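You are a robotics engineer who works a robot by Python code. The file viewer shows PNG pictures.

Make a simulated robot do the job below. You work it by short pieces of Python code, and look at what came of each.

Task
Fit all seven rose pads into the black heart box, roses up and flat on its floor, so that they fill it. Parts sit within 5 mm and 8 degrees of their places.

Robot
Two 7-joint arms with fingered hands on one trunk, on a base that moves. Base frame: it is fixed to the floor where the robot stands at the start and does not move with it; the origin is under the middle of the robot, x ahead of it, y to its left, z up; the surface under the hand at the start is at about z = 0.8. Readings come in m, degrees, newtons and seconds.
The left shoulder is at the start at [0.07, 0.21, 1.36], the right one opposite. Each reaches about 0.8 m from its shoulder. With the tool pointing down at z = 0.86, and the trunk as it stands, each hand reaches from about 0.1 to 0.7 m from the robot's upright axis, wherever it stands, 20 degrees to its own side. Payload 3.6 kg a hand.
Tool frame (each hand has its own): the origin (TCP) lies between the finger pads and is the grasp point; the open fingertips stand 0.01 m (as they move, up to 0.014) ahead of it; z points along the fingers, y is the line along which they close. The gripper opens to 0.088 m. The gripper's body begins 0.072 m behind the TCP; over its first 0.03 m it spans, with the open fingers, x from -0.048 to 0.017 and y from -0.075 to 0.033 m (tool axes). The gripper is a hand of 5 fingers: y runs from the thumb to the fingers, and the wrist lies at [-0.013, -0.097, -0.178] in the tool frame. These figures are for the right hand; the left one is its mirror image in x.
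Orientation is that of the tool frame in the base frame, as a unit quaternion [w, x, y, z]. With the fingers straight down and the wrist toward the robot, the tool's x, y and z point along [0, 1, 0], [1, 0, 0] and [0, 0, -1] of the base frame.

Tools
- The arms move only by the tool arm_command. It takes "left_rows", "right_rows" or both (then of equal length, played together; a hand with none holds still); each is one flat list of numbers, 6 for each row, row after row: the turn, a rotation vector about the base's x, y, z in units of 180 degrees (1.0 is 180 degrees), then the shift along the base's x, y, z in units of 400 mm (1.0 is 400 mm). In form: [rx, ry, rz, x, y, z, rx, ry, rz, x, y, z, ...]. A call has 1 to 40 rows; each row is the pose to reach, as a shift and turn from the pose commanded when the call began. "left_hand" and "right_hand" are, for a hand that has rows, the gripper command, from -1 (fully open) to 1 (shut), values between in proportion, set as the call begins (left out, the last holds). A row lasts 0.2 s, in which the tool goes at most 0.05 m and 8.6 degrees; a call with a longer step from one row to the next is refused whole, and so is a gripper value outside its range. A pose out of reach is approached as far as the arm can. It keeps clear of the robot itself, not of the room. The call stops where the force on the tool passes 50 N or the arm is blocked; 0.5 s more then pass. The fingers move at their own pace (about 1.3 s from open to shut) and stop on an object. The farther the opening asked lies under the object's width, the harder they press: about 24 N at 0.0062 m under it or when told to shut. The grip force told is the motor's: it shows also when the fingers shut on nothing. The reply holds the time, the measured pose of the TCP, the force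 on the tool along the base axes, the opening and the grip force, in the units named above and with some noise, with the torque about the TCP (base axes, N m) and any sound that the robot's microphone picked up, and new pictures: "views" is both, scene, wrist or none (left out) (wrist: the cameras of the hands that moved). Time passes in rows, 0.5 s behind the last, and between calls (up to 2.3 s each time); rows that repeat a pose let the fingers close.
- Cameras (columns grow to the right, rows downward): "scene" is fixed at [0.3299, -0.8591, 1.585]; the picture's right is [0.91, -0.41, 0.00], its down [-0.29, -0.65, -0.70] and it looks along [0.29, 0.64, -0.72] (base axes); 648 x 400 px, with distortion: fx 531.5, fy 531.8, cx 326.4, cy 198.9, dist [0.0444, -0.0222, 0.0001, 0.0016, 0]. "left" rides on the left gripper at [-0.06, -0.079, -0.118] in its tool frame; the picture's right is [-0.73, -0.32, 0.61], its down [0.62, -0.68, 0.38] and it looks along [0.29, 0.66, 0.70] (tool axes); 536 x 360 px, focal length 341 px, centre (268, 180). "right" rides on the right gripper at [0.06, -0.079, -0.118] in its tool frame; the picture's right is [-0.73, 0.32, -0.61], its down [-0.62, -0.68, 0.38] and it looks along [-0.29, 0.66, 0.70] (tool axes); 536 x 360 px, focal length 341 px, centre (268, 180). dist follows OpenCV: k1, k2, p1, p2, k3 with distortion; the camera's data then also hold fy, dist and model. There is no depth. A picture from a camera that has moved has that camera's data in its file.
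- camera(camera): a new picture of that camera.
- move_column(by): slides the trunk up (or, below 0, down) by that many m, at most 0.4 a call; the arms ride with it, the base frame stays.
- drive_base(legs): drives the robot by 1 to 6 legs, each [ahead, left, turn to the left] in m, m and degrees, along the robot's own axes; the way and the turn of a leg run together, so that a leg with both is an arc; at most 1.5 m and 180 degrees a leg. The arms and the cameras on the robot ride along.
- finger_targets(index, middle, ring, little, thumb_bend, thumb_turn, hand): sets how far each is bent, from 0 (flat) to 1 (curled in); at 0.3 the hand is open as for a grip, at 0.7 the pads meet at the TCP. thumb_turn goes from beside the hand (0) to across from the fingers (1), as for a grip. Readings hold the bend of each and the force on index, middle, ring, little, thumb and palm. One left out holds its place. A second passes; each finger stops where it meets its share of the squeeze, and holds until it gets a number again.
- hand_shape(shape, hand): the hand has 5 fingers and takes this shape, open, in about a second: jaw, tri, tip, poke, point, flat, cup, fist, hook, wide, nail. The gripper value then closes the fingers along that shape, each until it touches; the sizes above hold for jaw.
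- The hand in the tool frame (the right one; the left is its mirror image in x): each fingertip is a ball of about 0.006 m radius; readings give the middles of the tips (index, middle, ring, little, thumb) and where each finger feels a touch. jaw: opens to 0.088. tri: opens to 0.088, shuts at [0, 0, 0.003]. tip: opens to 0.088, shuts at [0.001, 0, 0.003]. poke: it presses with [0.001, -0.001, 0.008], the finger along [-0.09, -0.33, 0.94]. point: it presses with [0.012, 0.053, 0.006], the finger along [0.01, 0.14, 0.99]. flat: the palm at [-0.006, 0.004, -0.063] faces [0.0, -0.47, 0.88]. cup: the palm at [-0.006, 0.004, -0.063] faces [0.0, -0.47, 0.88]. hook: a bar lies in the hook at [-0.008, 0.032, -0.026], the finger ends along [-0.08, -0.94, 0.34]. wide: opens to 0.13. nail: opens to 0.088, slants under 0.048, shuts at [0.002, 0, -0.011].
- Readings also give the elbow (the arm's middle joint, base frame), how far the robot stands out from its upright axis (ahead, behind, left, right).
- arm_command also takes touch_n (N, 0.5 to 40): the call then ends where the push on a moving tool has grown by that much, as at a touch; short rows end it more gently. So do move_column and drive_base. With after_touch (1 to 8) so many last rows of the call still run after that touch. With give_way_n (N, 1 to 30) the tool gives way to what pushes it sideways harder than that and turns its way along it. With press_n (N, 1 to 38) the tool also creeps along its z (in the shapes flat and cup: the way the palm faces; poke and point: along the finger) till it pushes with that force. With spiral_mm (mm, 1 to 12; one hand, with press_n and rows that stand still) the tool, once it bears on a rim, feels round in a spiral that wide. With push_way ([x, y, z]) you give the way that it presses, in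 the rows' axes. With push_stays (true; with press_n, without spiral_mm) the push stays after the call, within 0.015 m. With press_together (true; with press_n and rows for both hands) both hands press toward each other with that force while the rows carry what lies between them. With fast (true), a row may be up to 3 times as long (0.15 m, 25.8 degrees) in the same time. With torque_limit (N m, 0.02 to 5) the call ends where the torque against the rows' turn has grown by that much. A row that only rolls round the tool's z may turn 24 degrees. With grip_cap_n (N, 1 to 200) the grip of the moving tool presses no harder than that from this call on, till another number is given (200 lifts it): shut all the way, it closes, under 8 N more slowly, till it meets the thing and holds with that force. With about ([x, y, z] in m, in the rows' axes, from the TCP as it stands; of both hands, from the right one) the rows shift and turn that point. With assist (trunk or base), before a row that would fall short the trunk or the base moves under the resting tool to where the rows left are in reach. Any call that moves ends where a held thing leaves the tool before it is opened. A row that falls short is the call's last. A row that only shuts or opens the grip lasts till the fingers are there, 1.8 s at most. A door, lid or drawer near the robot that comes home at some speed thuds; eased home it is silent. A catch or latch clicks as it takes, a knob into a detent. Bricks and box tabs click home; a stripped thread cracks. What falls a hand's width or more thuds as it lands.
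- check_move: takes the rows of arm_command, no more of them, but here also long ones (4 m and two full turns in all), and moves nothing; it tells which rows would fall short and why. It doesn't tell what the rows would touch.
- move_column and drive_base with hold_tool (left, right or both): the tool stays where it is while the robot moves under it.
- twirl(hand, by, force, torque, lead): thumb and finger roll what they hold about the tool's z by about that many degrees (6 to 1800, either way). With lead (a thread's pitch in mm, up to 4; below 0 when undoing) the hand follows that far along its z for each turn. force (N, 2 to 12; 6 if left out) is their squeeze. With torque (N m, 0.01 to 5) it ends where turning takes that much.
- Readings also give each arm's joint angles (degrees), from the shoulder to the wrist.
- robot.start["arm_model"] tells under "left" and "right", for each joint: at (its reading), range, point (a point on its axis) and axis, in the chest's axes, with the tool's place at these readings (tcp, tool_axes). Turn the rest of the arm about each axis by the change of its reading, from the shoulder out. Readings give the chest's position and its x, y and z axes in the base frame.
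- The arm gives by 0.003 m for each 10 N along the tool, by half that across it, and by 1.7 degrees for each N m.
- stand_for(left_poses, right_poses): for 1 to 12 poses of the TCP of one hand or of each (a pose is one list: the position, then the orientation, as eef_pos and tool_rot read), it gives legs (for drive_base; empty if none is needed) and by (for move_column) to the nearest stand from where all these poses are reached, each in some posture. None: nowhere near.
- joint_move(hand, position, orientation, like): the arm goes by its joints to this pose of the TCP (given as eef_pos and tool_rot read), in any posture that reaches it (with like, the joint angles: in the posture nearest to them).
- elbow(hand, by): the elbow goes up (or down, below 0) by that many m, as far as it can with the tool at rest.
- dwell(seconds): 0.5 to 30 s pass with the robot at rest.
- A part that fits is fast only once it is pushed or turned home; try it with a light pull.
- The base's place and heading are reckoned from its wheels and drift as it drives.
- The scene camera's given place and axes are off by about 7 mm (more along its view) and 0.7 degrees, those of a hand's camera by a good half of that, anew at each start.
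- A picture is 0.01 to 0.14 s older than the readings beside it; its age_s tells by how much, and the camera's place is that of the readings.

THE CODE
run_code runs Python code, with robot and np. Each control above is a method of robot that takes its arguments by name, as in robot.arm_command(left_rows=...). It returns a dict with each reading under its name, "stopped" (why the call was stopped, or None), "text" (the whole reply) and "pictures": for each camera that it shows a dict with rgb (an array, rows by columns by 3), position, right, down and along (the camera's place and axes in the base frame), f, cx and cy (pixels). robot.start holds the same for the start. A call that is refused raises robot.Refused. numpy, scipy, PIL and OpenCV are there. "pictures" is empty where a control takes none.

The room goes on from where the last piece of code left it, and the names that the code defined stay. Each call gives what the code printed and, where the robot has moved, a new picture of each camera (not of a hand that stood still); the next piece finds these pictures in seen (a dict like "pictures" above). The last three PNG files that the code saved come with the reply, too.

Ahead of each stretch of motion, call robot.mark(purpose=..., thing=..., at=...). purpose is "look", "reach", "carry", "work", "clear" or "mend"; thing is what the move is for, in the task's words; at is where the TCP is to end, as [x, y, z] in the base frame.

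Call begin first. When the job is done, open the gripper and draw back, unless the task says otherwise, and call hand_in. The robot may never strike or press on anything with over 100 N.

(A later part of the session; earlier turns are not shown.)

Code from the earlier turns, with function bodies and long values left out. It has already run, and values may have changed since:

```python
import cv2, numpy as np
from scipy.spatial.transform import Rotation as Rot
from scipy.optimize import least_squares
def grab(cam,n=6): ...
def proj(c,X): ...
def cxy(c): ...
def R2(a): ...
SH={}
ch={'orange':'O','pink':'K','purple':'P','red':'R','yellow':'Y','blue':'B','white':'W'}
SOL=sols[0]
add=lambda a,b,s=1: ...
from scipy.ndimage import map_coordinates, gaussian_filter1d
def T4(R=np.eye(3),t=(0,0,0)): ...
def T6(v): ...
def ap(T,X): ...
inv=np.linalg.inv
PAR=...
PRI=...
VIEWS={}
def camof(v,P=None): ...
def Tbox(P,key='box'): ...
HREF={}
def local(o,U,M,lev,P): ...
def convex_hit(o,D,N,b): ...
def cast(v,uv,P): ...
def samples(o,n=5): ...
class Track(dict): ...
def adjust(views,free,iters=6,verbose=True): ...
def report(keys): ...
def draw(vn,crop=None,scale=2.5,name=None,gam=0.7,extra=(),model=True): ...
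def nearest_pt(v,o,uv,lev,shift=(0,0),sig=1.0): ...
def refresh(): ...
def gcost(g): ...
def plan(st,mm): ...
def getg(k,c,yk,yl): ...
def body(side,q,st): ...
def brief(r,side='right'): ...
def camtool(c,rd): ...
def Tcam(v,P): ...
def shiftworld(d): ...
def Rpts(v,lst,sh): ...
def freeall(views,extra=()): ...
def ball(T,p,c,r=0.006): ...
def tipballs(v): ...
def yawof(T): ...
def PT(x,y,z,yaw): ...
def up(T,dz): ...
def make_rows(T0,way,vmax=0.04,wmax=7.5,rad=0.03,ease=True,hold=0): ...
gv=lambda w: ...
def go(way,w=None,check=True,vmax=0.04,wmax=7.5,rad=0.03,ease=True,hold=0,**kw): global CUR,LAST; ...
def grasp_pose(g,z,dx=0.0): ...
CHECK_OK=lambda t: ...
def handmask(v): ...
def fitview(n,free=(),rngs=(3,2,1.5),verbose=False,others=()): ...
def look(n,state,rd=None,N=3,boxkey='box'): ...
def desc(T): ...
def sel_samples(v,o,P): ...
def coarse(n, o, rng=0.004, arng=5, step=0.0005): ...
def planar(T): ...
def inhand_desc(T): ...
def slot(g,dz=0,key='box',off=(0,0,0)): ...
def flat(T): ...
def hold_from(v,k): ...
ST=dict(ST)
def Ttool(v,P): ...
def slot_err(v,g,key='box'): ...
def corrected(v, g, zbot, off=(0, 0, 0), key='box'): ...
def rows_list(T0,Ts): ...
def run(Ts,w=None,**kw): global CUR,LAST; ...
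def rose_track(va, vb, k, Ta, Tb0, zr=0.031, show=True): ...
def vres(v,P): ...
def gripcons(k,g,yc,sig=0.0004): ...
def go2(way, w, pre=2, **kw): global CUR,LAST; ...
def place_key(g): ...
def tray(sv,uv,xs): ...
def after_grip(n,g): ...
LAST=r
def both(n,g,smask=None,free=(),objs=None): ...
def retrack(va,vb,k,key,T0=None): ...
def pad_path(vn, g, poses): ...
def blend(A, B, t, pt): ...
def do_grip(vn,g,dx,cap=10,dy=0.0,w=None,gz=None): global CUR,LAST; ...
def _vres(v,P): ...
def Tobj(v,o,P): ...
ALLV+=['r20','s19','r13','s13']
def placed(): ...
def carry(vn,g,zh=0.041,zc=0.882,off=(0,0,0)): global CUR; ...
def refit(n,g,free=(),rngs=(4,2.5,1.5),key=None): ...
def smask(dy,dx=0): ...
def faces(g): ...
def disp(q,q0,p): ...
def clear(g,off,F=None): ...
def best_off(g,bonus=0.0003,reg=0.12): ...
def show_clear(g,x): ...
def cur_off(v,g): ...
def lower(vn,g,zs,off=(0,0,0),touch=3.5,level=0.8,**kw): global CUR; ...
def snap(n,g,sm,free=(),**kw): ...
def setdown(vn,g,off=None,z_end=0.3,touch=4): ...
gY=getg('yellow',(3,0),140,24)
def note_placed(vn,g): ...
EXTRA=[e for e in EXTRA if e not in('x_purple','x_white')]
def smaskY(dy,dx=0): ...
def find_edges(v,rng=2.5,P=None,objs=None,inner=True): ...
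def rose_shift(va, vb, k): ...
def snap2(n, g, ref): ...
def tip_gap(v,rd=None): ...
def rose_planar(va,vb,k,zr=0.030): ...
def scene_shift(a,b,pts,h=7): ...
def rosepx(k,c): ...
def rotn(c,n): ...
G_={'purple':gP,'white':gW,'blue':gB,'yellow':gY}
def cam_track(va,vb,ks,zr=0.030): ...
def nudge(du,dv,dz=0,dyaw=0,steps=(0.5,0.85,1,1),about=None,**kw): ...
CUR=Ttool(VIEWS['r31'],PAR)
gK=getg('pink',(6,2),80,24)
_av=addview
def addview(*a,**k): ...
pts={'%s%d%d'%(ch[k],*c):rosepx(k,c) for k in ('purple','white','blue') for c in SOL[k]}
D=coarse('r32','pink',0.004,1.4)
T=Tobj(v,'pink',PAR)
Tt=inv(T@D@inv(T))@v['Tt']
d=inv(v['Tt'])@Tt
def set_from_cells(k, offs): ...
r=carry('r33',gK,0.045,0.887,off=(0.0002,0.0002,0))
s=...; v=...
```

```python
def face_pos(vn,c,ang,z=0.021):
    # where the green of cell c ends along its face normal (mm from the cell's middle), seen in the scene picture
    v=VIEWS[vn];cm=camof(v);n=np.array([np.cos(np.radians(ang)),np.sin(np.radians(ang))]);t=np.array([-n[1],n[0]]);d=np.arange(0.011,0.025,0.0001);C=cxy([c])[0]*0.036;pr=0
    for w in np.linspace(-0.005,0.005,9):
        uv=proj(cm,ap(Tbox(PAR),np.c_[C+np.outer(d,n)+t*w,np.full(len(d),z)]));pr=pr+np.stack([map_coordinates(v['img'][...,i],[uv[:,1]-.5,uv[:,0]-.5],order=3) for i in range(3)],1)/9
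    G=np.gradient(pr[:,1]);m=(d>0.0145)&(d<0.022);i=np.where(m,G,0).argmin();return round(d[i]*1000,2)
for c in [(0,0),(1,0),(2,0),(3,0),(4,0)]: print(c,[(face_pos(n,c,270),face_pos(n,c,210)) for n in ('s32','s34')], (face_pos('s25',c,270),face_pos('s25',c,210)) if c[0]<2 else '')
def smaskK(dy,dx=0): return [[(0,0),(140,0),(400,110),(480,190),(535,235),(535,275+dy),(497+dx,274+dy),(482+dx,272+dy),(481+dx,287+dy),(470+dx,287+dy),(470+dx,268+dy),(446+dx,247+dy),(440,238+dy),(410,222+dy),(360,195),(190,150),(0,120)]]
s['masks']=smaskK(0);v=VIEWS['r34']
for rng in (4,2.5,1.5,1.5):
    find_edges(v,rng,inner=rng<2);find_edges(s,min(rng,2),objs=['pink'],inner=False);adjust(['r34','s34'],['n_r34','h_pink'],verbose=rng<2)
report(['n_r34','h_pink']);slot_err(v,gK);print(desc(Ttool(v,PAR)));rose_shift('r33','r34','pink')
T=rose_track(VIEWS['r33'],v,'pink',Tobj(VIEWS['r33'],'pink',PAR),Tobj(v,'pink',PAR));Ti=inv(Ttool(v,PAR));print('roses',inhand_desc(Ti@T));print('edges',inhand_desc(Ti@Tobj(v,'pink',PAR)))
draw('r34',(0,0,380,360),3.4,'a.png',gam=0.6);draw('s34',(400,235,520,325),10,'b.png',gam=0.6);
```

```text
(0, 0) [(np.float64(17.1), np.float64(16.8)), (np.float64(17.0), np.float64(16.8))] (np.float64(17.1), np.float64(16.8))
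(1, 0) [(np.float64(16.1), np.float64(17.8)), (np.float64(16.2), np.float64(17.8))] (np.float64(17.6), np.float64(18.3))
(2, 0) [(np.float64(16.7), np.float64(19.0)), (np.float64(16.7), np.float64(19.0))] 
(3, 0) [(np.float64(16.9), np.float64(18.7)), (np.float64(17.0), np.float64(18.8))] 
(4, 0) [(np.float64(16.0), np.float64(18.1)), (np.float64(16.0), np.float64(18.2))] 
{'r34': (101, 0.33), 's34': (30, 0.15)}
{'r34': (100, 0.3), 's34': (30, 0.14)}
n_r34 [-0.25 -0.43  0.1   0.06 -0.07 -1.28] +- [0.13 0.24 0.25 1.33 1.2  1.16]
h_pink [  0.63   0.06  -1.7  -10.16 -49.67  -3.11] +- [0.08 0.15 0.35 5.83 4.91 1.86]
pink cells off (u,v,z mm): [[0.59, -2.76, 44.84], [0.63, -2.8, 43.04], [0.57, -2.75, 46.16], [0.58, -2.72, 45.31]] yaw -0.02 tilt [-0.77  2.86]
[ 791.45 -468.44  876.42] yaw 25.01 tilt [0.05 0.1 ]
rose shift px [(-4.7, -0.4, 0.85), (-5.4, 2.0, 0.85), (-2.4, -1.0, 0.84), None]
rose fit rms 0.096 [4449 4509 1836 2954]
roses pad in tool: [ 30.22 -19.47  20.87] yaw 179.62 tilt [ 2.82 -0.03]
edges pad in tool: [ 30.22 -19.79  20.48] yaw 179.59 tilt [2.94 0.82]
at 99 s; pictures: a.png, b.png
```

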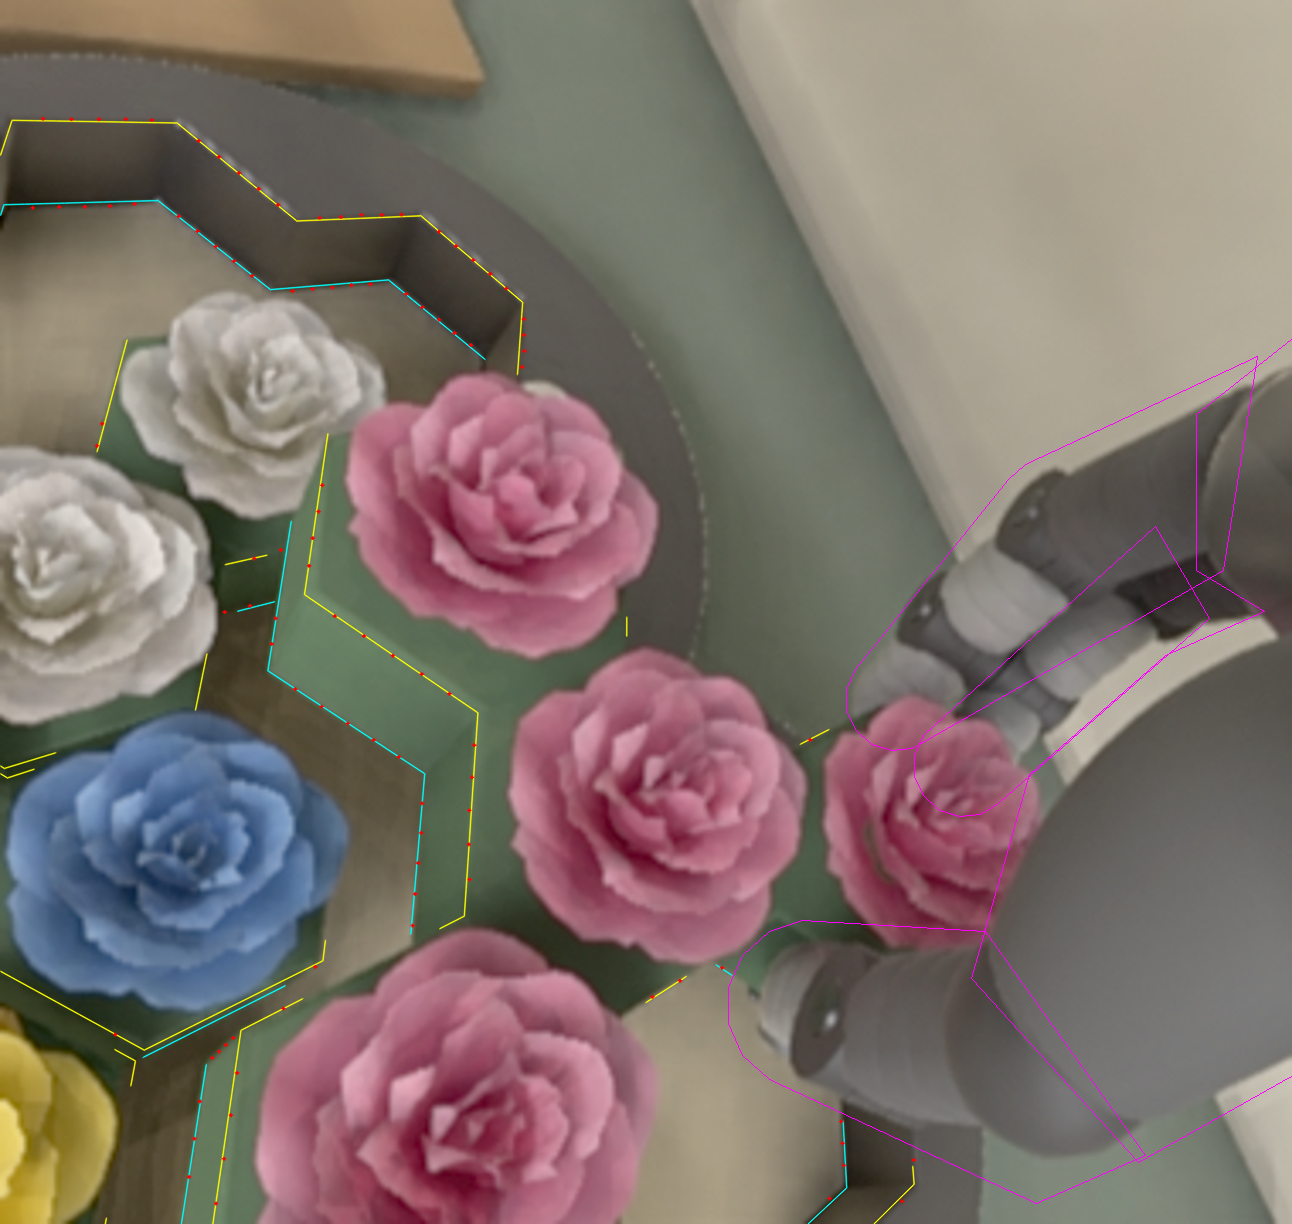

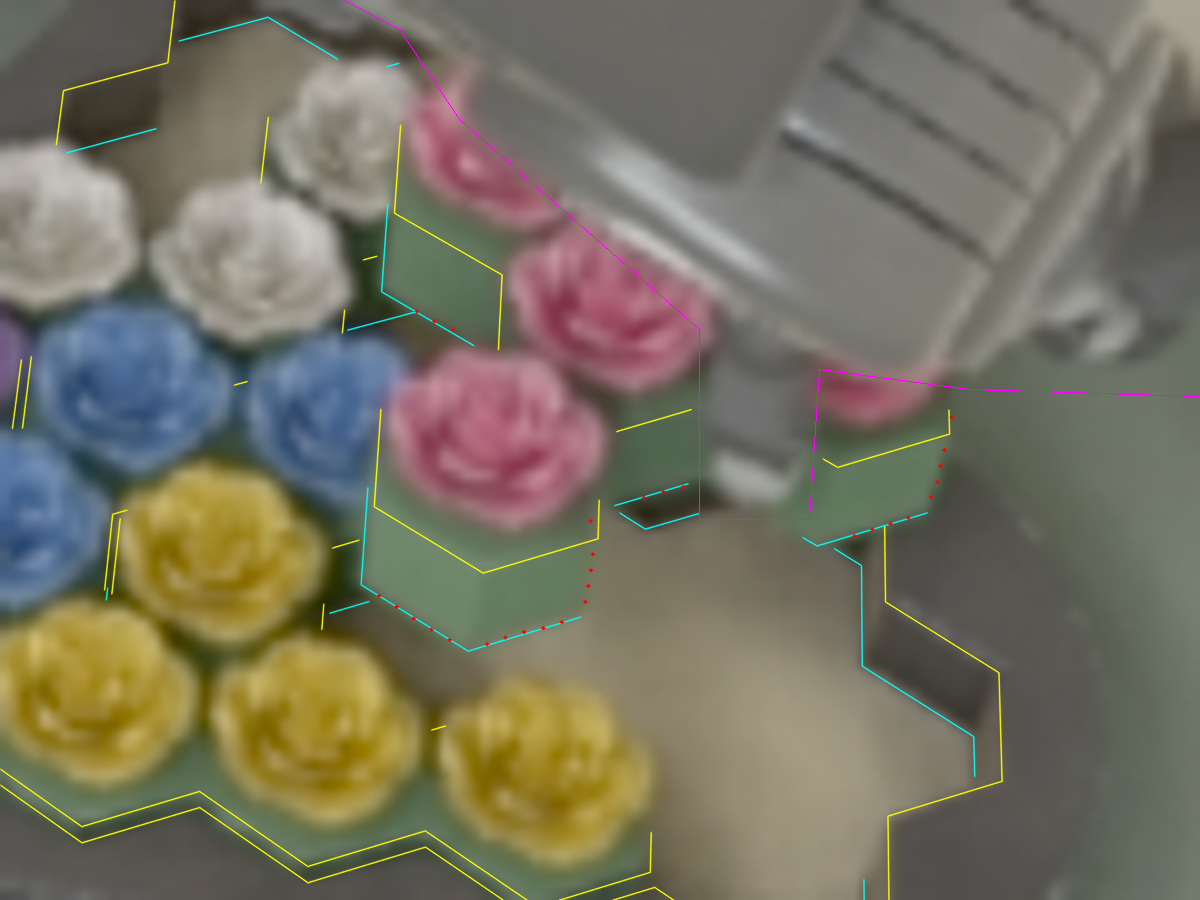

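```python
import inspect
placed()
print([add(x,gY['h']) for x in rotn(SH['yellow'],gY['rot'])])
set_from_cells('yellow',{(3,0):(-0.7,-0.1),(4,0):(-0.5,0.25),(2,0):(-0.9,-0.4)})
placed()
offK=best_off(gK)
slot_err(VIEWS['r34'],gK)
```

```text
purple [[-1.0, -0.17], [-1.02, -0.13], [-0.98, -0.2]] yaw 0.06
yellow [[0.0, 0.8], [0.0, 0.8], [0.0, 0.8], [0.0, 0.8]] yaw 0.00
blue [[-0.09, 0.53], [-0.1, 0.82], [-0.18, 0.67], [-0.01, 0.38]] yaw 0.27
white [[-0.62, 0.47], [-0.37, 0.89], [-0.38, 0.05], [-0.62, -0.37]] yaw -0.77
[(3, 0), (4, 0), (2, 0), (3, 1)]
purple [[-1.0, -0.17], [-1.02, -0.13], [-0.98, -0.2]] yaw 0.06
yellow [[-0.7, -0.08], [-0.51, 0.25], [-0.89, -0.41], [-1.08, -0.09]] yaw 0.61
blue [[-0.09, 0.53], [-0.1, 0.82], [-0.18, 0.67], [-0.01, 0.38]] yaw 0.27
white [[-0.62, 0.47], [-0.37, 0.89], [-0.38, 0.05], [-0.62, -0.37]] yaw -0.77
off [-0.48 -0.03] -0.34 tightest [(((5, 3), 'blue', -150), 0.64), (((5, 3), 'whit', 30), 0.77), (((4, 1), 'yell', -90), 1.06), (((6, 2), 'rim', 90), 1.09), (((5, 3), 'rim', -30), 1.1)]
pink cells off (u,v,z mm): [[0.59, -2.76, 44.84], [0.63, -2.8, 43.04], [0.57, -2.75, 46.16], [0.58, -2.72, 45.31]] yaw -0.02 tilt [-0.77  2.86]
at 99 s; pictures: none, as the robot has not moved
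```

```python
offK=np.array([-0.0004,0.0,np.radians(-0.3)])
r=lower('r34',gK,(44,41,37,33,30,27,25,25),offK,level=0.85,touch=None)
v=snap(35,gK,smaskK(8))
draw('r35',None,2,'a.png');draw('s35',(420,210,560,330),7,'b.png')
```

```text
t 101.1 stop None pos [0.791, -0.4664, 0.8571] yaw 24.49 tilt [-0.48  2.22] F [-0.1, -0.5, -0.3] T [-0.01, -0.03, 0.02] w 0.0292 grip 11.2 ff [5.4, 5.6, 0.0, 0.1, 11.0, 0.1] q [41.6, 89.1, -116.0, 45.2, 34.7, 34.9, 86.9] elbow [0.5051, -0.42, 1.2164] chest z 1.2463
    ['right_touch: [[0.0059, 0.0164, 0.0032], [-0.0074, 0.0169, 0.0025], -, -, [0.0001, -0.0186, 0.002]]', "right joints allow a turn about the tool's z of: [30.0, -10.0]"]
{'r35': (80, 0.44), 's35': (107, 0.73)}
n_r35 [ 0.3   0.47 -0.04  0.1   0.79 -0.78] +- [0.15 0.26 0.32 1.41 1.34 1.19]
h_pink [-0.32  0.96 -0.48  3.58 10.25  0.67] +- [ 0.12  0.27  0.6  17.47  9.94  3.64]
pink cells off (u,v,z mm): [[0.76, 1.94, 25.85], [0.96, 1.9, 27.54], [0.65, 1.81, 24.4], [0.67, 2.1, 25.61]] yaw -0.28 tilt [ 1.1  -2.69]
purple [[-1.0, -0.17], [-1.02, -0.13], [-0.98, -0.2]] yaw 0.06
yellow [[-0.7, -0.08], [-0.51, 0.25], [-0.89, -0.41], [-1.08, -0.09]] yaw 0.61
blue [[-0.09, 0.53], [-0.1, 0.82], [-0.18, 0.67], [-0.01, 0.38]] yaw 0.27
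white [[-0.62, 0.47], [-0.37, 0.89], [-0.38, 0.05], [-0.62, -0.37]] yaw -0.77
[ 791.62 -465.99  855.05] yaw 24.53 tilt [-0.62  2.35]
off [0.73 1.94] -0.28 tightest [(((5, 3), 'whit', 30), -1.25), (((6, 2), 'rim', 90), -0.9), (((5, 2), 'rim', 30), -0.72), (((5, 3), 'whit', 90), -0.66), (((6, 2), 'rim', 30), -0.56)]
at 101 s; pictures: scene, right, a.png, b.png
```

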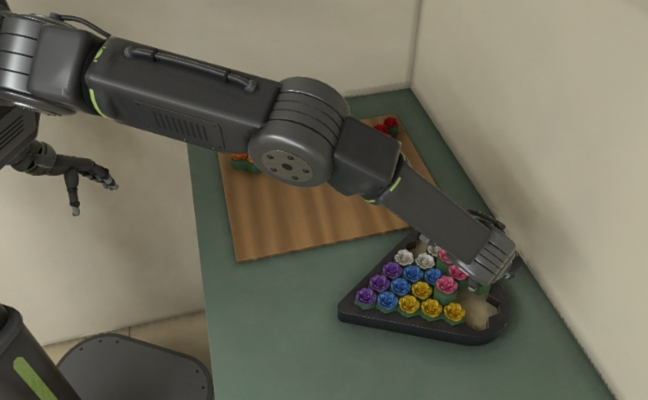

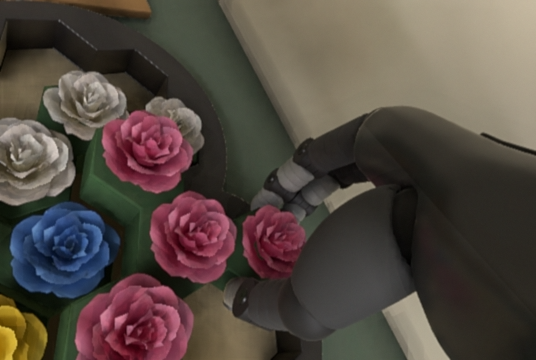

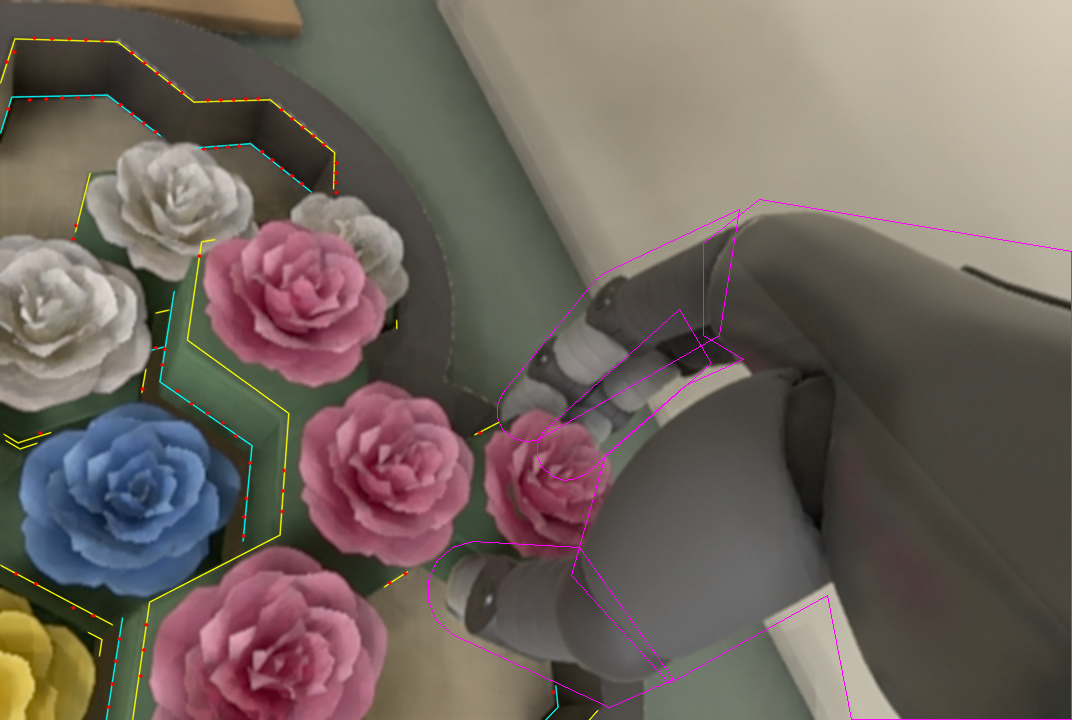

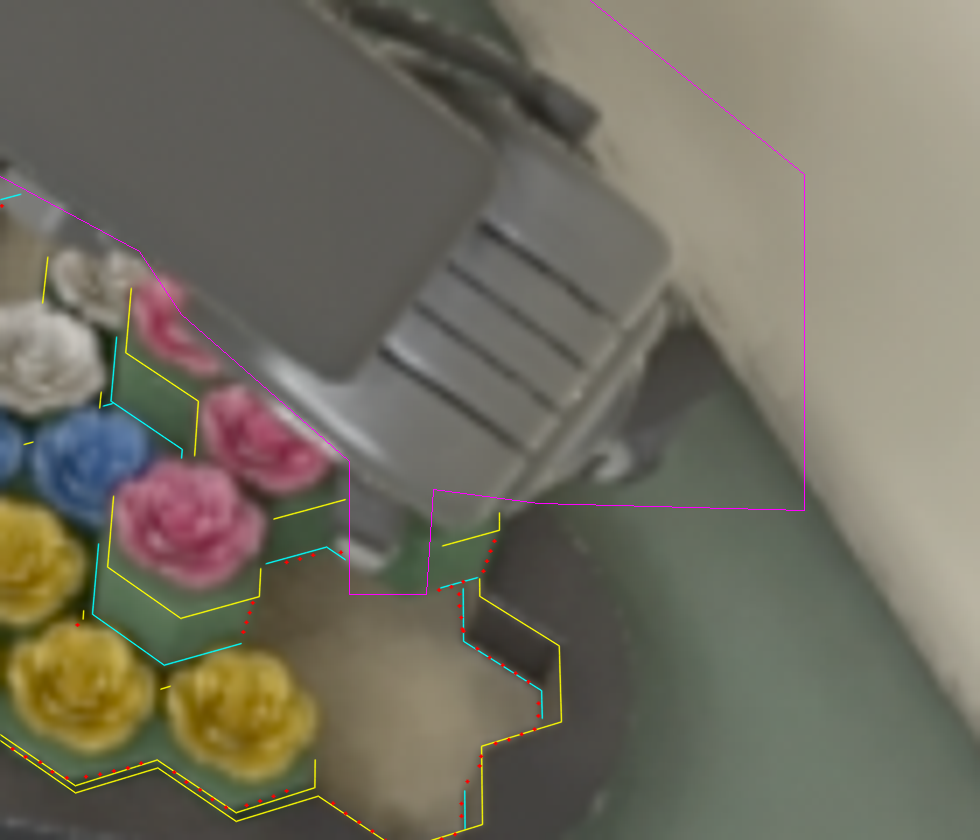

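```python
rose_shift('r34','r35','pink')
print([k for k in VIEWS][-8:])
```

```text
rose shift px [(-0.2, -0.0, 0.98), (-0.2, 0.1, 0.96), (-0.1, -0.0, 0.98), None]
['r31', 'r32', 's32', 'r33', 'r34', 's34', 'r35', 's35']
at 101 s; pictures: none, as the robot has not moved
```

```python
print(PAR['h_pink'], inhand_desc(HREF['h_pink']))
Tk=rose_track(VIEWS['r33'],VIEWS['r34'],'pink',Tobj(VIEWS['r33'],'pink',PAR),Ttool(VIEWS['r34'],PAR)@HREF['h_pink'])
Hrose=inv(Ttool(VIEWS['r34'],PAR))@Tk;print('rose',inhand_desc(Hrose))
f=lambda x:(ap(Tobj(VIEWS['r34'],'pink',{**PAR,'h_pink':x}),np.array([[0,0,0],[.03,0,0],[0,.03,0],[0,0,.03]]))-ap(Tk,np.array([[0,0,0],[.03,0,0],[0,.03,0],[0,0,.03]]))).ravel()*1000
xr=least_squares(f,np.zeros(6)).x;print(xr*1000)
PAR['h_pink']=xr.copy();slot_err(VIEWS['r34'],gK)
refit(34,gK);hK34=PAR['h_pink'].copy()
v=snap2(35,gK,'r34')
draw('r35',None,2,'a.png');draw('s35',(420,210,560,330),7,'b.png');draw('r34',None,2,'c.png')
```

```text
[-0.0003  0.001  -0.0005  0.0036  0.0103  0.0007] pad in tool: [ 30.85 -19.85  18.78] yaw 179.44 tilt [0.1  0.27]
rose fit rms 0.096 [4449 4509 1836 2954]
rose pad in tool: [ 30.22 -19.47  20.87] yaw 179.62 tilt [ 2.82 -0.03]
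[  0.6296   0.3818  -2.0961   4.8343 -47.6549  -3.2826]
pink cells off (u,v,z mm): [[0.87, -2.6, 44.44], [0.92, -2.63, 42.98], [0.84, -2.59, 45.97], [0.86, -2.57, 44.38]] yaw -0.05 tilt [-1.46  2.33]
{'r34': (102, 0.31), 's34': (136, 0.36)}
n_r34 [-0.25 -0.38  0.14  0.07 -0.1  -1.38] +- [0.12 0.23 0.24 1.33 1.18 1.15]
h_pink [  0.63   0.06  -1.71  -9.92 -49.6   -3.06] +- [0.08 0.15 0.35 5.82 4.89 1.86]
pink cells off (u,v,z mm): [[0.64, -2.73, 44.79], [0.67, -2.77, 43.0], [0.62, -2.71, 46.11], [0.63, -2.7, 45.26]] yaw -0.01 tilt [-0.79  2.85]
purple [[-1.0, -0.17], [-1.02, -0.13], [-0.98, -0.2]] yaw 0.06
yellow [[-0.7, -0.08], [-0.51, 0.25], [-0.89, -0.41], [-1.08, -0.09]] yaw 0.61
blue [[-0.09, 0.53], [-0.1, 0.82], [-0.18, 0.67], [-0.01, 0.38]] yaw 0.27
white [[-0.62, 0.47], [-0.37, 0.89], [-0.38, 0.05], [-0.62, -0.37]] yaw -0.77
[ 791.49 -468.41  876.39] yaw 25.01 tilt [0.05 0.1 ]
{'r35': (55, 0.52)}
rose shift px [(-0.2, 0.0, 0.98), (-0.2, 0.2, 0.97), (-0.1, -0.1, 0.98), None]
n_r35 [ 0.35  0.56 -0.02  0.21  0.66 -1.13] +- [0.16 0.26 0.33 1.42 1.37 1.23]
pink cells off (u,v,z mm): [[0.47, 0.79, 24.55], [0.77, 0.79, 24.12], [0.32, 0.53, 24.73], [0.33, 1.05, 24.81]] yaw -0.47 tilt [0.08 0.68]
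[ 791.69 -465.91  855.03] yaw 24.55 tilt [-0.62  2.34]
off [0.45 0.79] -0.47 tightest [(((5, 3), 'whit', 30), -0.49), (((5, 2), 'rim', 30), 0.07), (((6, 2), 'rim', 90), 0.32), (((6, 2), 'rim', 30), 0.33), (((5, 3), 'whit', 90), 0.53)]
at 101 s; pictures: a.png, b.png, c.png
```

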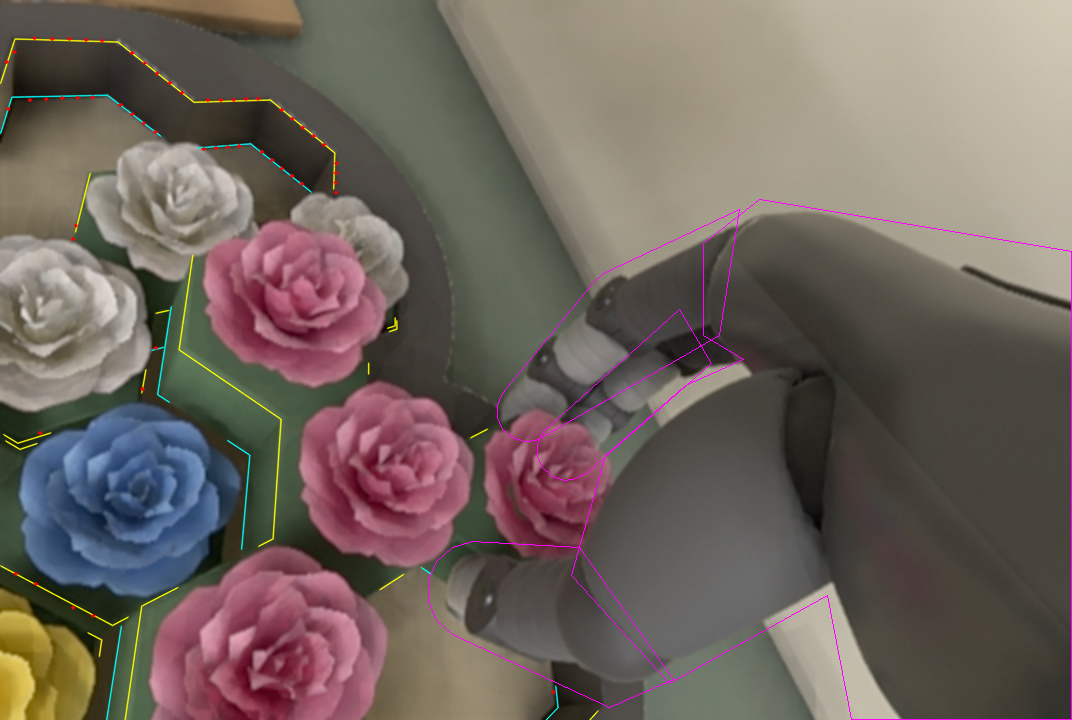

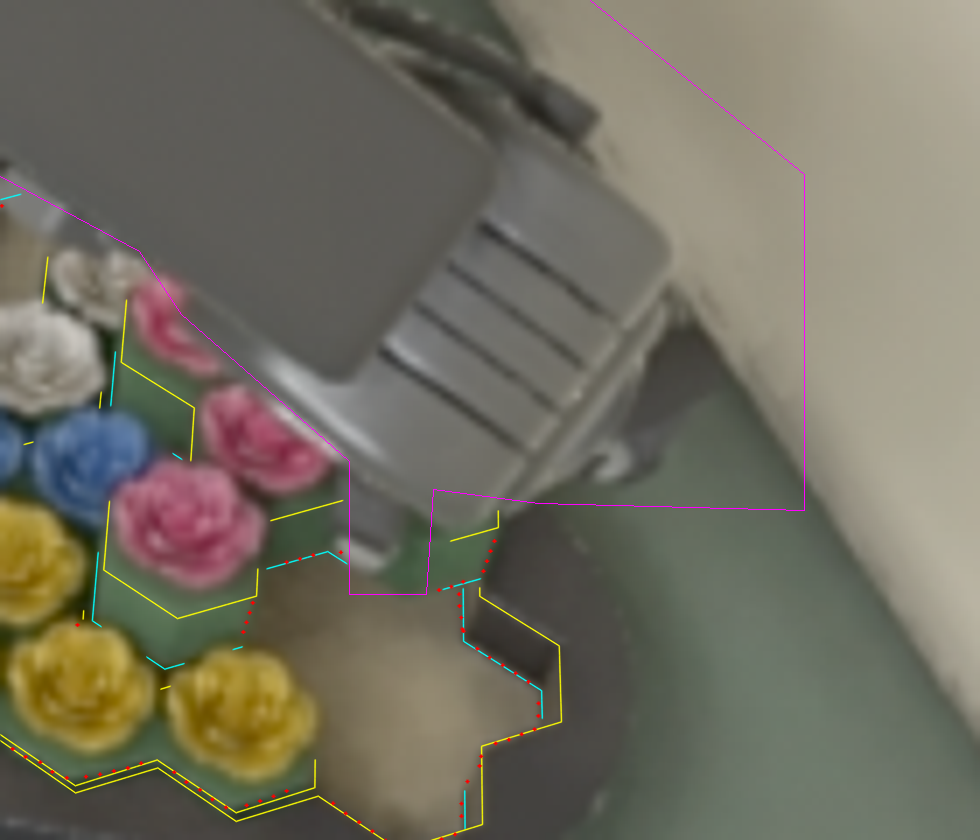

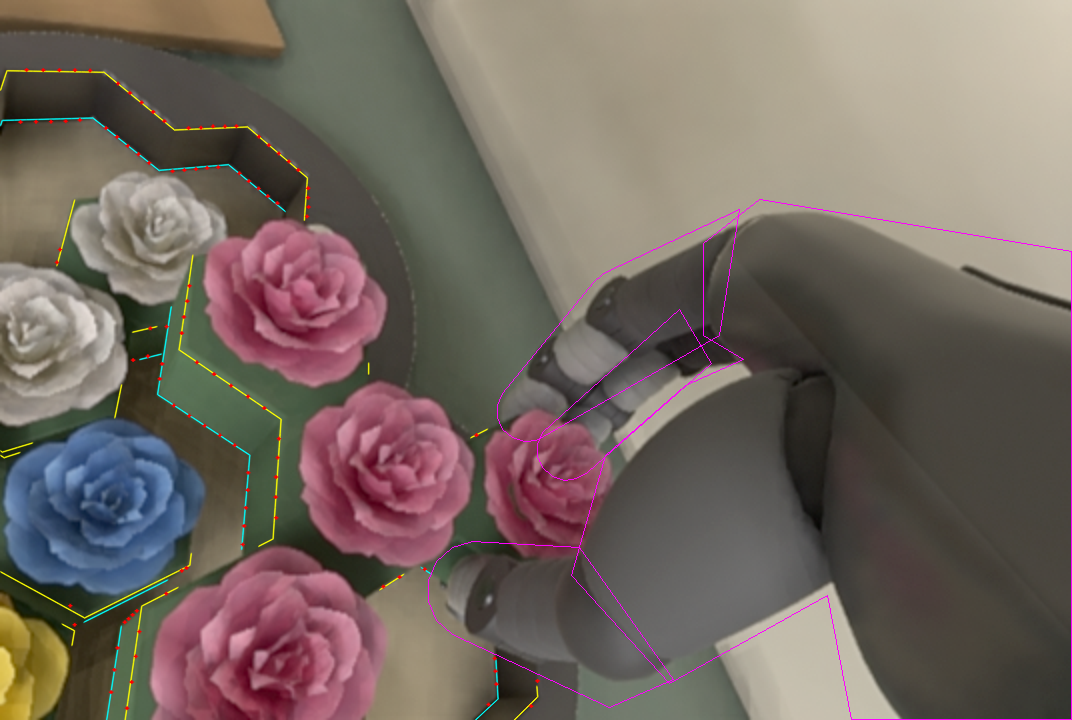

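```python
n35=PAR['n_r35'].copy()
cam_track('r34','r35',['white','blue','yellow']);slot_err(VIEWS['r35'],gK)
nt=PAR['n_r35'].copy()
PAR['n_r35']=n35.copy()
v=VIEWS['r35']
for rng in (2.5,1.5):
    find_edges(v,rng,inner=False,objs=['box']);
    for o in list(v['E']):
        if o!='box': v['E'].pop(o)
    adjust(['r35'],['n_r35'],verbose=True)
report(['n_r35']);slot_err(v,gK);print(desc(Ttool(v,PAR)))
s=VIEWS['s35'];find_edges(s,1.5,objs=['box','pink'],inner=False);adjust(['r35','s35'],['n_r35']);report(['n_r35']);slot_err(v,gK);print(desc(Ttool(v,PAR)), desc(CUR))
draw('r35',(0,0,300,200),4,'a.png')
```

```text
r35 tracked 5025 [ 791.6  -466.22  855.02] yaw 24.54 tilt [-0.58  2.33] [ 0.1   0.35 -0.02 -0.29  0.23 -0.98]
pink cells off (u,v,z mm): [[0.42, 0.48, 24.52], [0.73, 0.47, 24.08], [0.27, 0.21, 24.72], [0.27, 0.74, 24.76]] yaw -0.48 tilt [0.04 0.69]
{'r35': (20, 0.12)}
{'r35': (21, 0.34)}
n_r35 [ 0.85  0.23 -0.3   0.25  0.5   0.05] +- [0.26 0.41 0.48 1.47 1.42 1.39]
pink cells off (u,v,z mm): [[-0.04, 1.09, 24.85], [0.3, 1.09, 24.41], [-0.21, 0.8, 25.03], [-0.21, 1.39, 25.11]] yaw -0.54 tilt [0.08 0.69]
[ 791.18 -465.6   855.33] yaw 24.49 tilt [-0.62  2.33]
{'r35': (21, 0.48), 's35': (109, 0.73)}
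n_r35 [ 0.61  0.24 -0.45  0.39  0.8  -0.6 ] +- [0.21 0.39 0.45 1.44 1.33 1.26]
pink cells off (u,v,z mm): [[0.08, 0.86, 25.01], [0.4, 0.86, 24.58], [-0.08, 0.59, 25.17], [-0.08, 1.14, 25.27]] yaw -0.50 tilt [0.09 0.68]
[ 791.3  -465.82  855.47] yaw 24.52 tilt [-0.63  2.34] [ 790.74 -466.61  855.5 ] yaw 24.73 tilt [-0.4   2.58]
at 101 s; pictures: a.png
```

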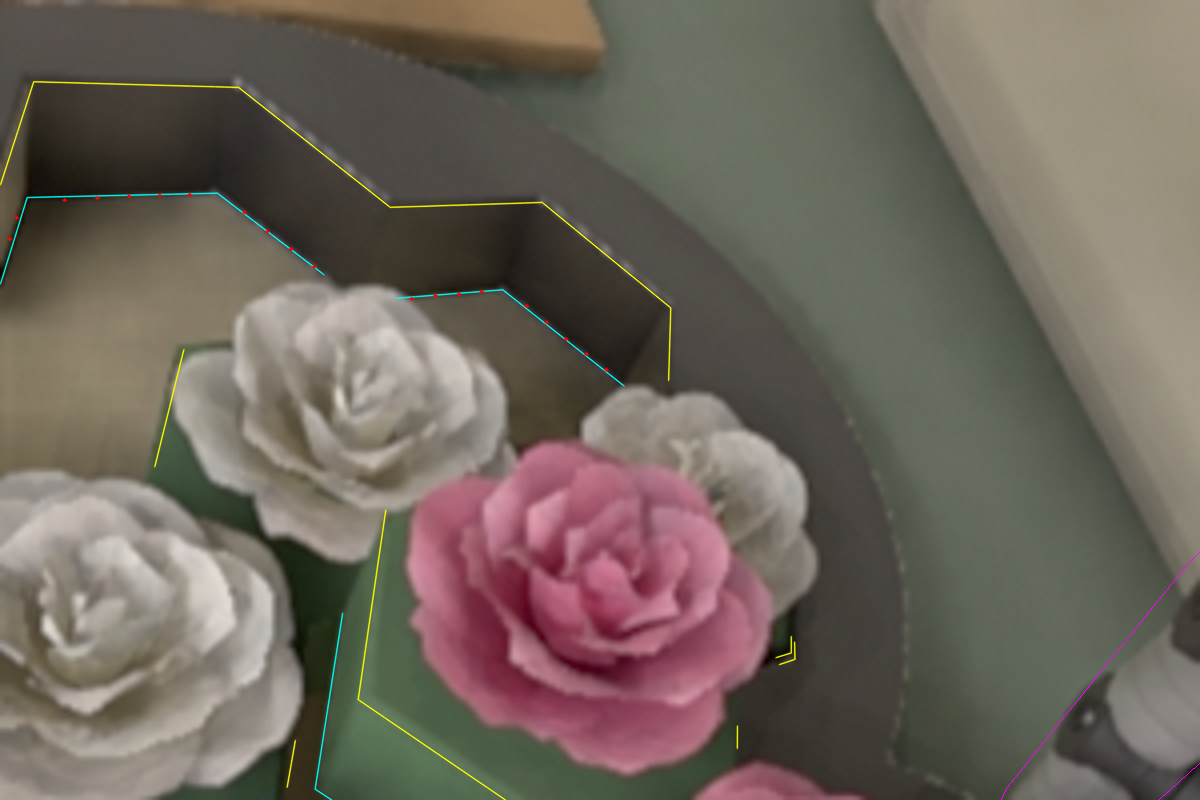

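```python
PAR['n_r35']=(nt+n35)/2
slot_err(VIEWS['r35'],gK)
robot.mark(purpose='carry',thing='pink rose pad',at=[0.7908,-0.4665,0.841])
d=Tbox(PAR)[:3,:3]@np.array([-0.7,-0.55,0])/1000
T0=CUR.copy()
Ts=[T4(t=d*f+np.array([0,0,-dz/1000]))@T0 for f,dz in [(0.6,0.3),(1,0.8),(1,1.8),(1,3),(1,4.2),(1,5.4),(1,6.6),(1,8),(1,9.5)]]
r=run(Ts,touch_n=2.5)
v=snap2(36,gK,'r34');cam_track('r35','r36',['white','blue','yellow']);slot_err(v,gK);tip_gap(v)
draw('r36',None,2,'a.png')
```

```text
pink cells off (u,v,z mm): [[0.45, 0.63, 24.54], [0.75, 0.63, 24.1], [0.3, 0.37, 24.72], [0.3, 0.9, 24.78]] yaw -0.48 tilt [0.06 0.69]
t 103.4 stop None pos [0.7901, -0.4681, 0.8446] yaw 24.49 tilt [-0.61  2.02] F [-0.4, 1.5, 0.7] T [0.0, 0.0, -0.06] w 0.0292 grip 11.2 ff [5.6, 5.5, 0.0, 0.1, 10.9, 0.0] q [39.0, 86.7, -117.1, 42.3, 39.7, 36.6, 85.0] elbow [0.5104, -0.413, 1.2029] chest z 1.2463
    ['right_touch: [[0.007, 0.0172, 0.0026], [-0.0071, 0.0168, 0.0033], -, -, [0.0004, -0.0177, 0.0026]]', "right joints allow a turn about the tool's z of: [30.0, -10.0]"]
{'r36': (56, 0.36)}
rose shift px [(0.8, -1.1, 0.97), (1.7, -1.6, 0.92), (0.2, 0.0, 0.96), None]
n_r36 [ 0.31  0.3  -0.7   0.29  0.91  1.34] +- [0.13 0.25 0.28 1.44 1.35 1.3 ]
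pink cells off (u,v,z mm): [[-0.84, -0.62, 14.57], [-0.45, -0.63, 14.09], [-1.03, -0.96, 14.74], [-1.03, -0.29, 14.89]] yaw -0.61 tilt [0.15 0.77]
[ 790.25 -467.26  845.03] yaw 24.42 tilt [-0.69  2.26]
off [-0.86 -0.62] -0.61 tightest [(((5, 3), 'blue', -150), 0.11), (((4, 1), 'yell', -90), 0.57), (((4, 1), 'yell', -150), 0.7), (((5, 3), 'rim', -30), 0.93), (((5, 2), 'blue', 150), 1.22)]
r36 tracked 6249 [ 790.56 -468.17  844.96] yaw 24.51 tilt [-0.63  2.24] [-0.65  0.21 -0.66 -0.53  0.13 -0.4 ]
pink cells off (u,v,z mm): [[-0.46, -1.56, 14.45], [-0.13, -1.57, 13.96], [-0.62, -1.84, 14.66], [-0.62, -1.28, 14.74]] yaw -0.51 tilt [0.08 0.78]
tips over the rim (index, middle, thumb) [6.5 5.5 7. ]
at 103 s; pictures: scene, right, a.png
```

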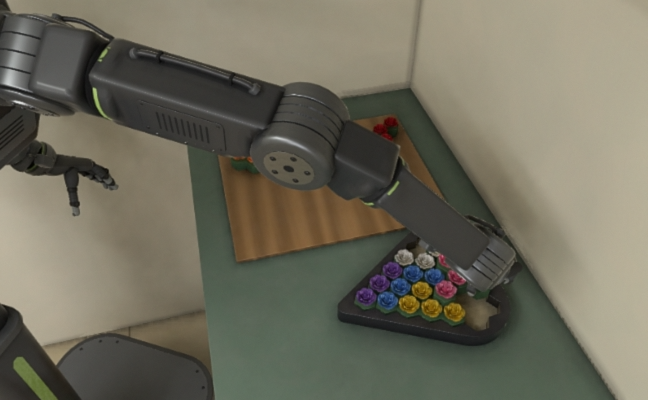

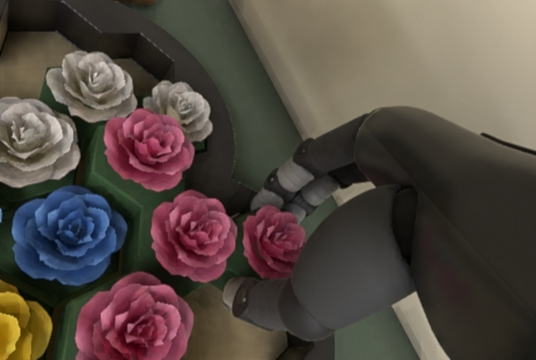

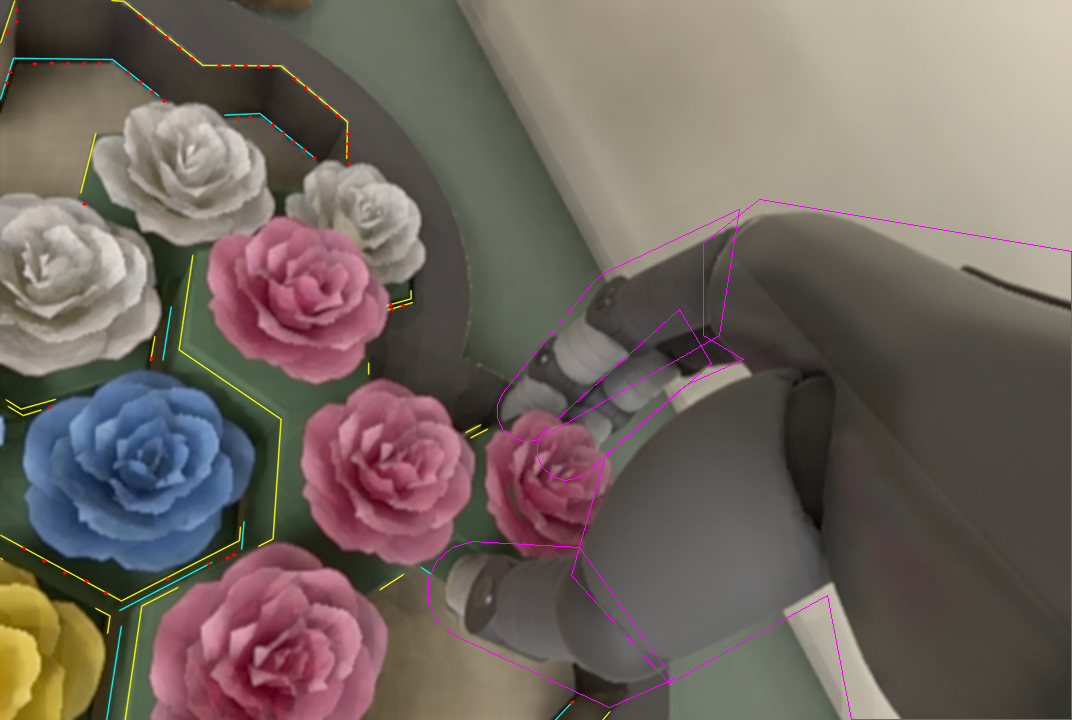

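```python
robot.mark(purpose='carry',thing='pink rose pad',at=[0.7905,-0.467,0.840])
d=Tbox(PAR)[:3,:3]@np.array([0.15,0.6,0])/1000
T0=CUR.copy()
Ts=[T4(t=d*f+np.array([0,0,-dz/1000]))@T0 for f,dz in [(0.6,1.0),(1,2.2),(1,3.4),(1,4.6),(1,4.6)]]
r=run(Ts,touch_n=3)
v=snap2(37,gK,'r34');tip_gap(v)
draw('r37',None,2,'a.png')
```

```text
t 104.6 stop None pos [0.7914, -0.468, 0.8409] yaw 24.49 tilt [-0.61  2.02] F [0.4, 0.7, -0.7] T [0.01, 0.01, 0.02] w 0.0292 grip 11.3 ff [5.5, 5.6, 0.0, 0.0, 11.1, 0.0] q [38.0, 85.5, -117.3, 41.0, 41.1, 37.1, 84.7] elbow [0.5068, -0.4089, 1.1999] chest z 1.2463
    ['right_touch: [[0.0078, 0.0159, 0.0032], [-0.006, 0.0168, 0.0025], -, -, [-0.0003, -0.0183, 0.0021]]', "right joints allow a turn about the tool's z of: [30.0, -10.0]"]
{'r37': (53, 0.44)}
rose shift px [(-0.3, -0.1, 0.96), (-0.2, 0.0, 0.97), (-0.2, -0.1, 0.97), None]
n_r37 [ 0.95 -0.68 -0.54  0.63  0.23 -1.27] +- [0.09 0.18 0.22 1.39 1.35 1.24]
pink cells off (u,v,z mm): [[0.52, -1.03, 10.21], [0.77, -1.04, 9.69], [0.39, -1.25, 10.45], [0.39, -0.81, 10.49]] yaw -0.41 tilt [0.05 0.83]
[ 791.6  -467.64  840.75] yaw 24.62 tilt [-0.6   2.19]
off [ 0.49 -1.03] -0.41 tightest [(((5, 3), 'rim', -30), -0.29), (((6, 2), 'rim', -30), -0.07), (((4, 1), 'yell', -90), 0.09), (((5, 3), 'whit', 30), 0.4), (((5, 2), 'rim', 30), 0.96)]
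tips over the rim (index, middle, thumb) [2.3 1.3 2.8]
at 105 s; pictures: scene, right, a.png
```

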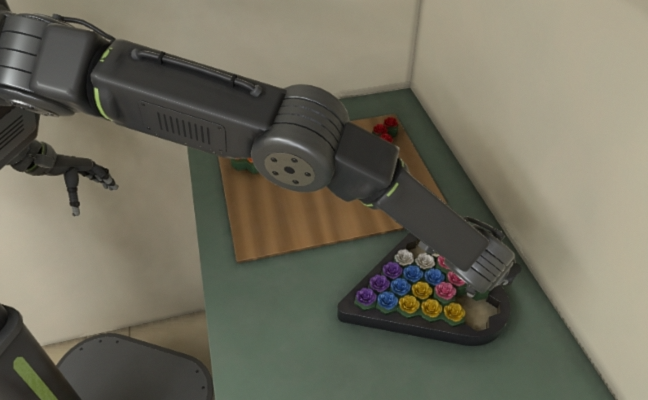

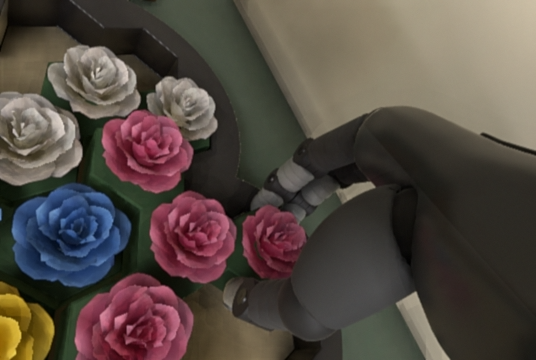

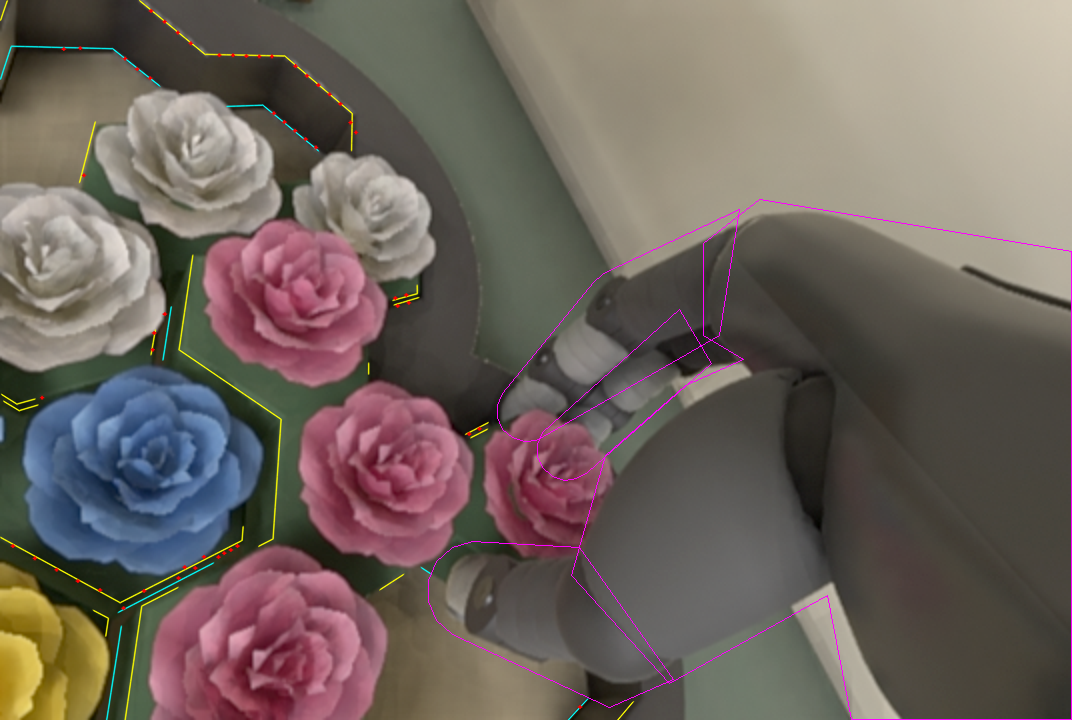

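```python
robot.mark(purpose='carry',thing='pink rose pad',at=[float(x) for x in CUR[:3,3]])
r=run([CUR]*3,right_hand=1.0,grip_cap_n=2)
v=look('r38',ST);rose_shift('r37','r38','pink');print(r['right_fingertips'])
refresh();gR=getg('red',(5,5),20,-36);gO=getg('orange',(5,0),80,24);G_['red']=gR;G_['orange']=gO
print(gR);print(gO);print(SH['red'],SH['orange'])
print([add(x,gR['h']) for x in rotn(SH['red'],gR['rot'])],[add(x,gO['h']) for x in rotn(SH['orange'],gO['rot'])])
```

```text
t 105.7 stop None pos [0.7915, -0.4682, 0.8411] yaw 24.49 tilt [-0.61  2.02] F [0.2, 0.4, 0.6] T [0.02, -0.02, -0.01] w 0.0302 grip 2.5 ff [1.2, 2.0, 0.0, 0.0, 2.8, 0.0] q [38.0, 85.5, -117.3, 40.9, 41.2, 37.1, 84.7] elbow [0.5068, -0.4089, 1.1999] chest z 1.2463
    ['right_touch: [[0.0078, 0.0166, 0.0029], [-0.0083, 0.0172, 0.0046], -, -, [0.0003, -0.0193, 0.0017]]', "right joints allow a turn about the tool's z of: [30.0, -10.0]"]
rose shift px [(-0.4, 1.7, 0.94), (-1.0, 1.7, 0.96), (-0.5, 0.8, 0.91), None]
[[0.0079, 0.0208, 0.0033], [-0.0081, 0.0222, 0.0037], [-0.021, -0.0053, -0.0525], [-0.0293, -0.0058, -0.0557], [-0.0004, -0.0237, 0.0019]]
{'k': 'red', 'c': (5, 5), 'n': 2, 'ang': 330, 'need': set(), 'rot': 5, 'h': (5, 5), 'loc': array([0.0156, 0.009 ]), 'mid': array([4.7631, 2.25  ]), 'pk': array([ 0.8457, -0.0211]), 'yk': np.float64(21.464886310819367), 'pl': array([ 0.7838, -0.3491]), 'yl': np.float64(-34.56482048764866), 'lat': np.float64(-10.392304845413257), 'lon': np.float64(-11.999999999999979)}
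{'k': 'orange', 'c': (5, 0), 'n': 2, 'ang': 30, 'need': set(), 'rot': 5, 'h': (5, 1), 'loc': array([0.0312, 0.    ]), 'mid': array([ 4.7631, -2.25  ]), 'pk': array([0.5461, 0.01  ]), 'yk': np.float64(81.71530825942762), 'pl': array([ 0.7709, -0.5106]), 'yl': np.float64(25.435179512351368), 'lat': np.float64(10.392304845413264), 'lon': np.float64(-2.6645352591003757e-15)}
[(0, 0), (1, 1), (0, -1)] [(0, 0), (1, 1), (1, 0)]
[(5, 5), (6, 5), (4, 4)] [(5, 1), (6, 1), (5, 0)]
at 106 s; pictures: scene
```

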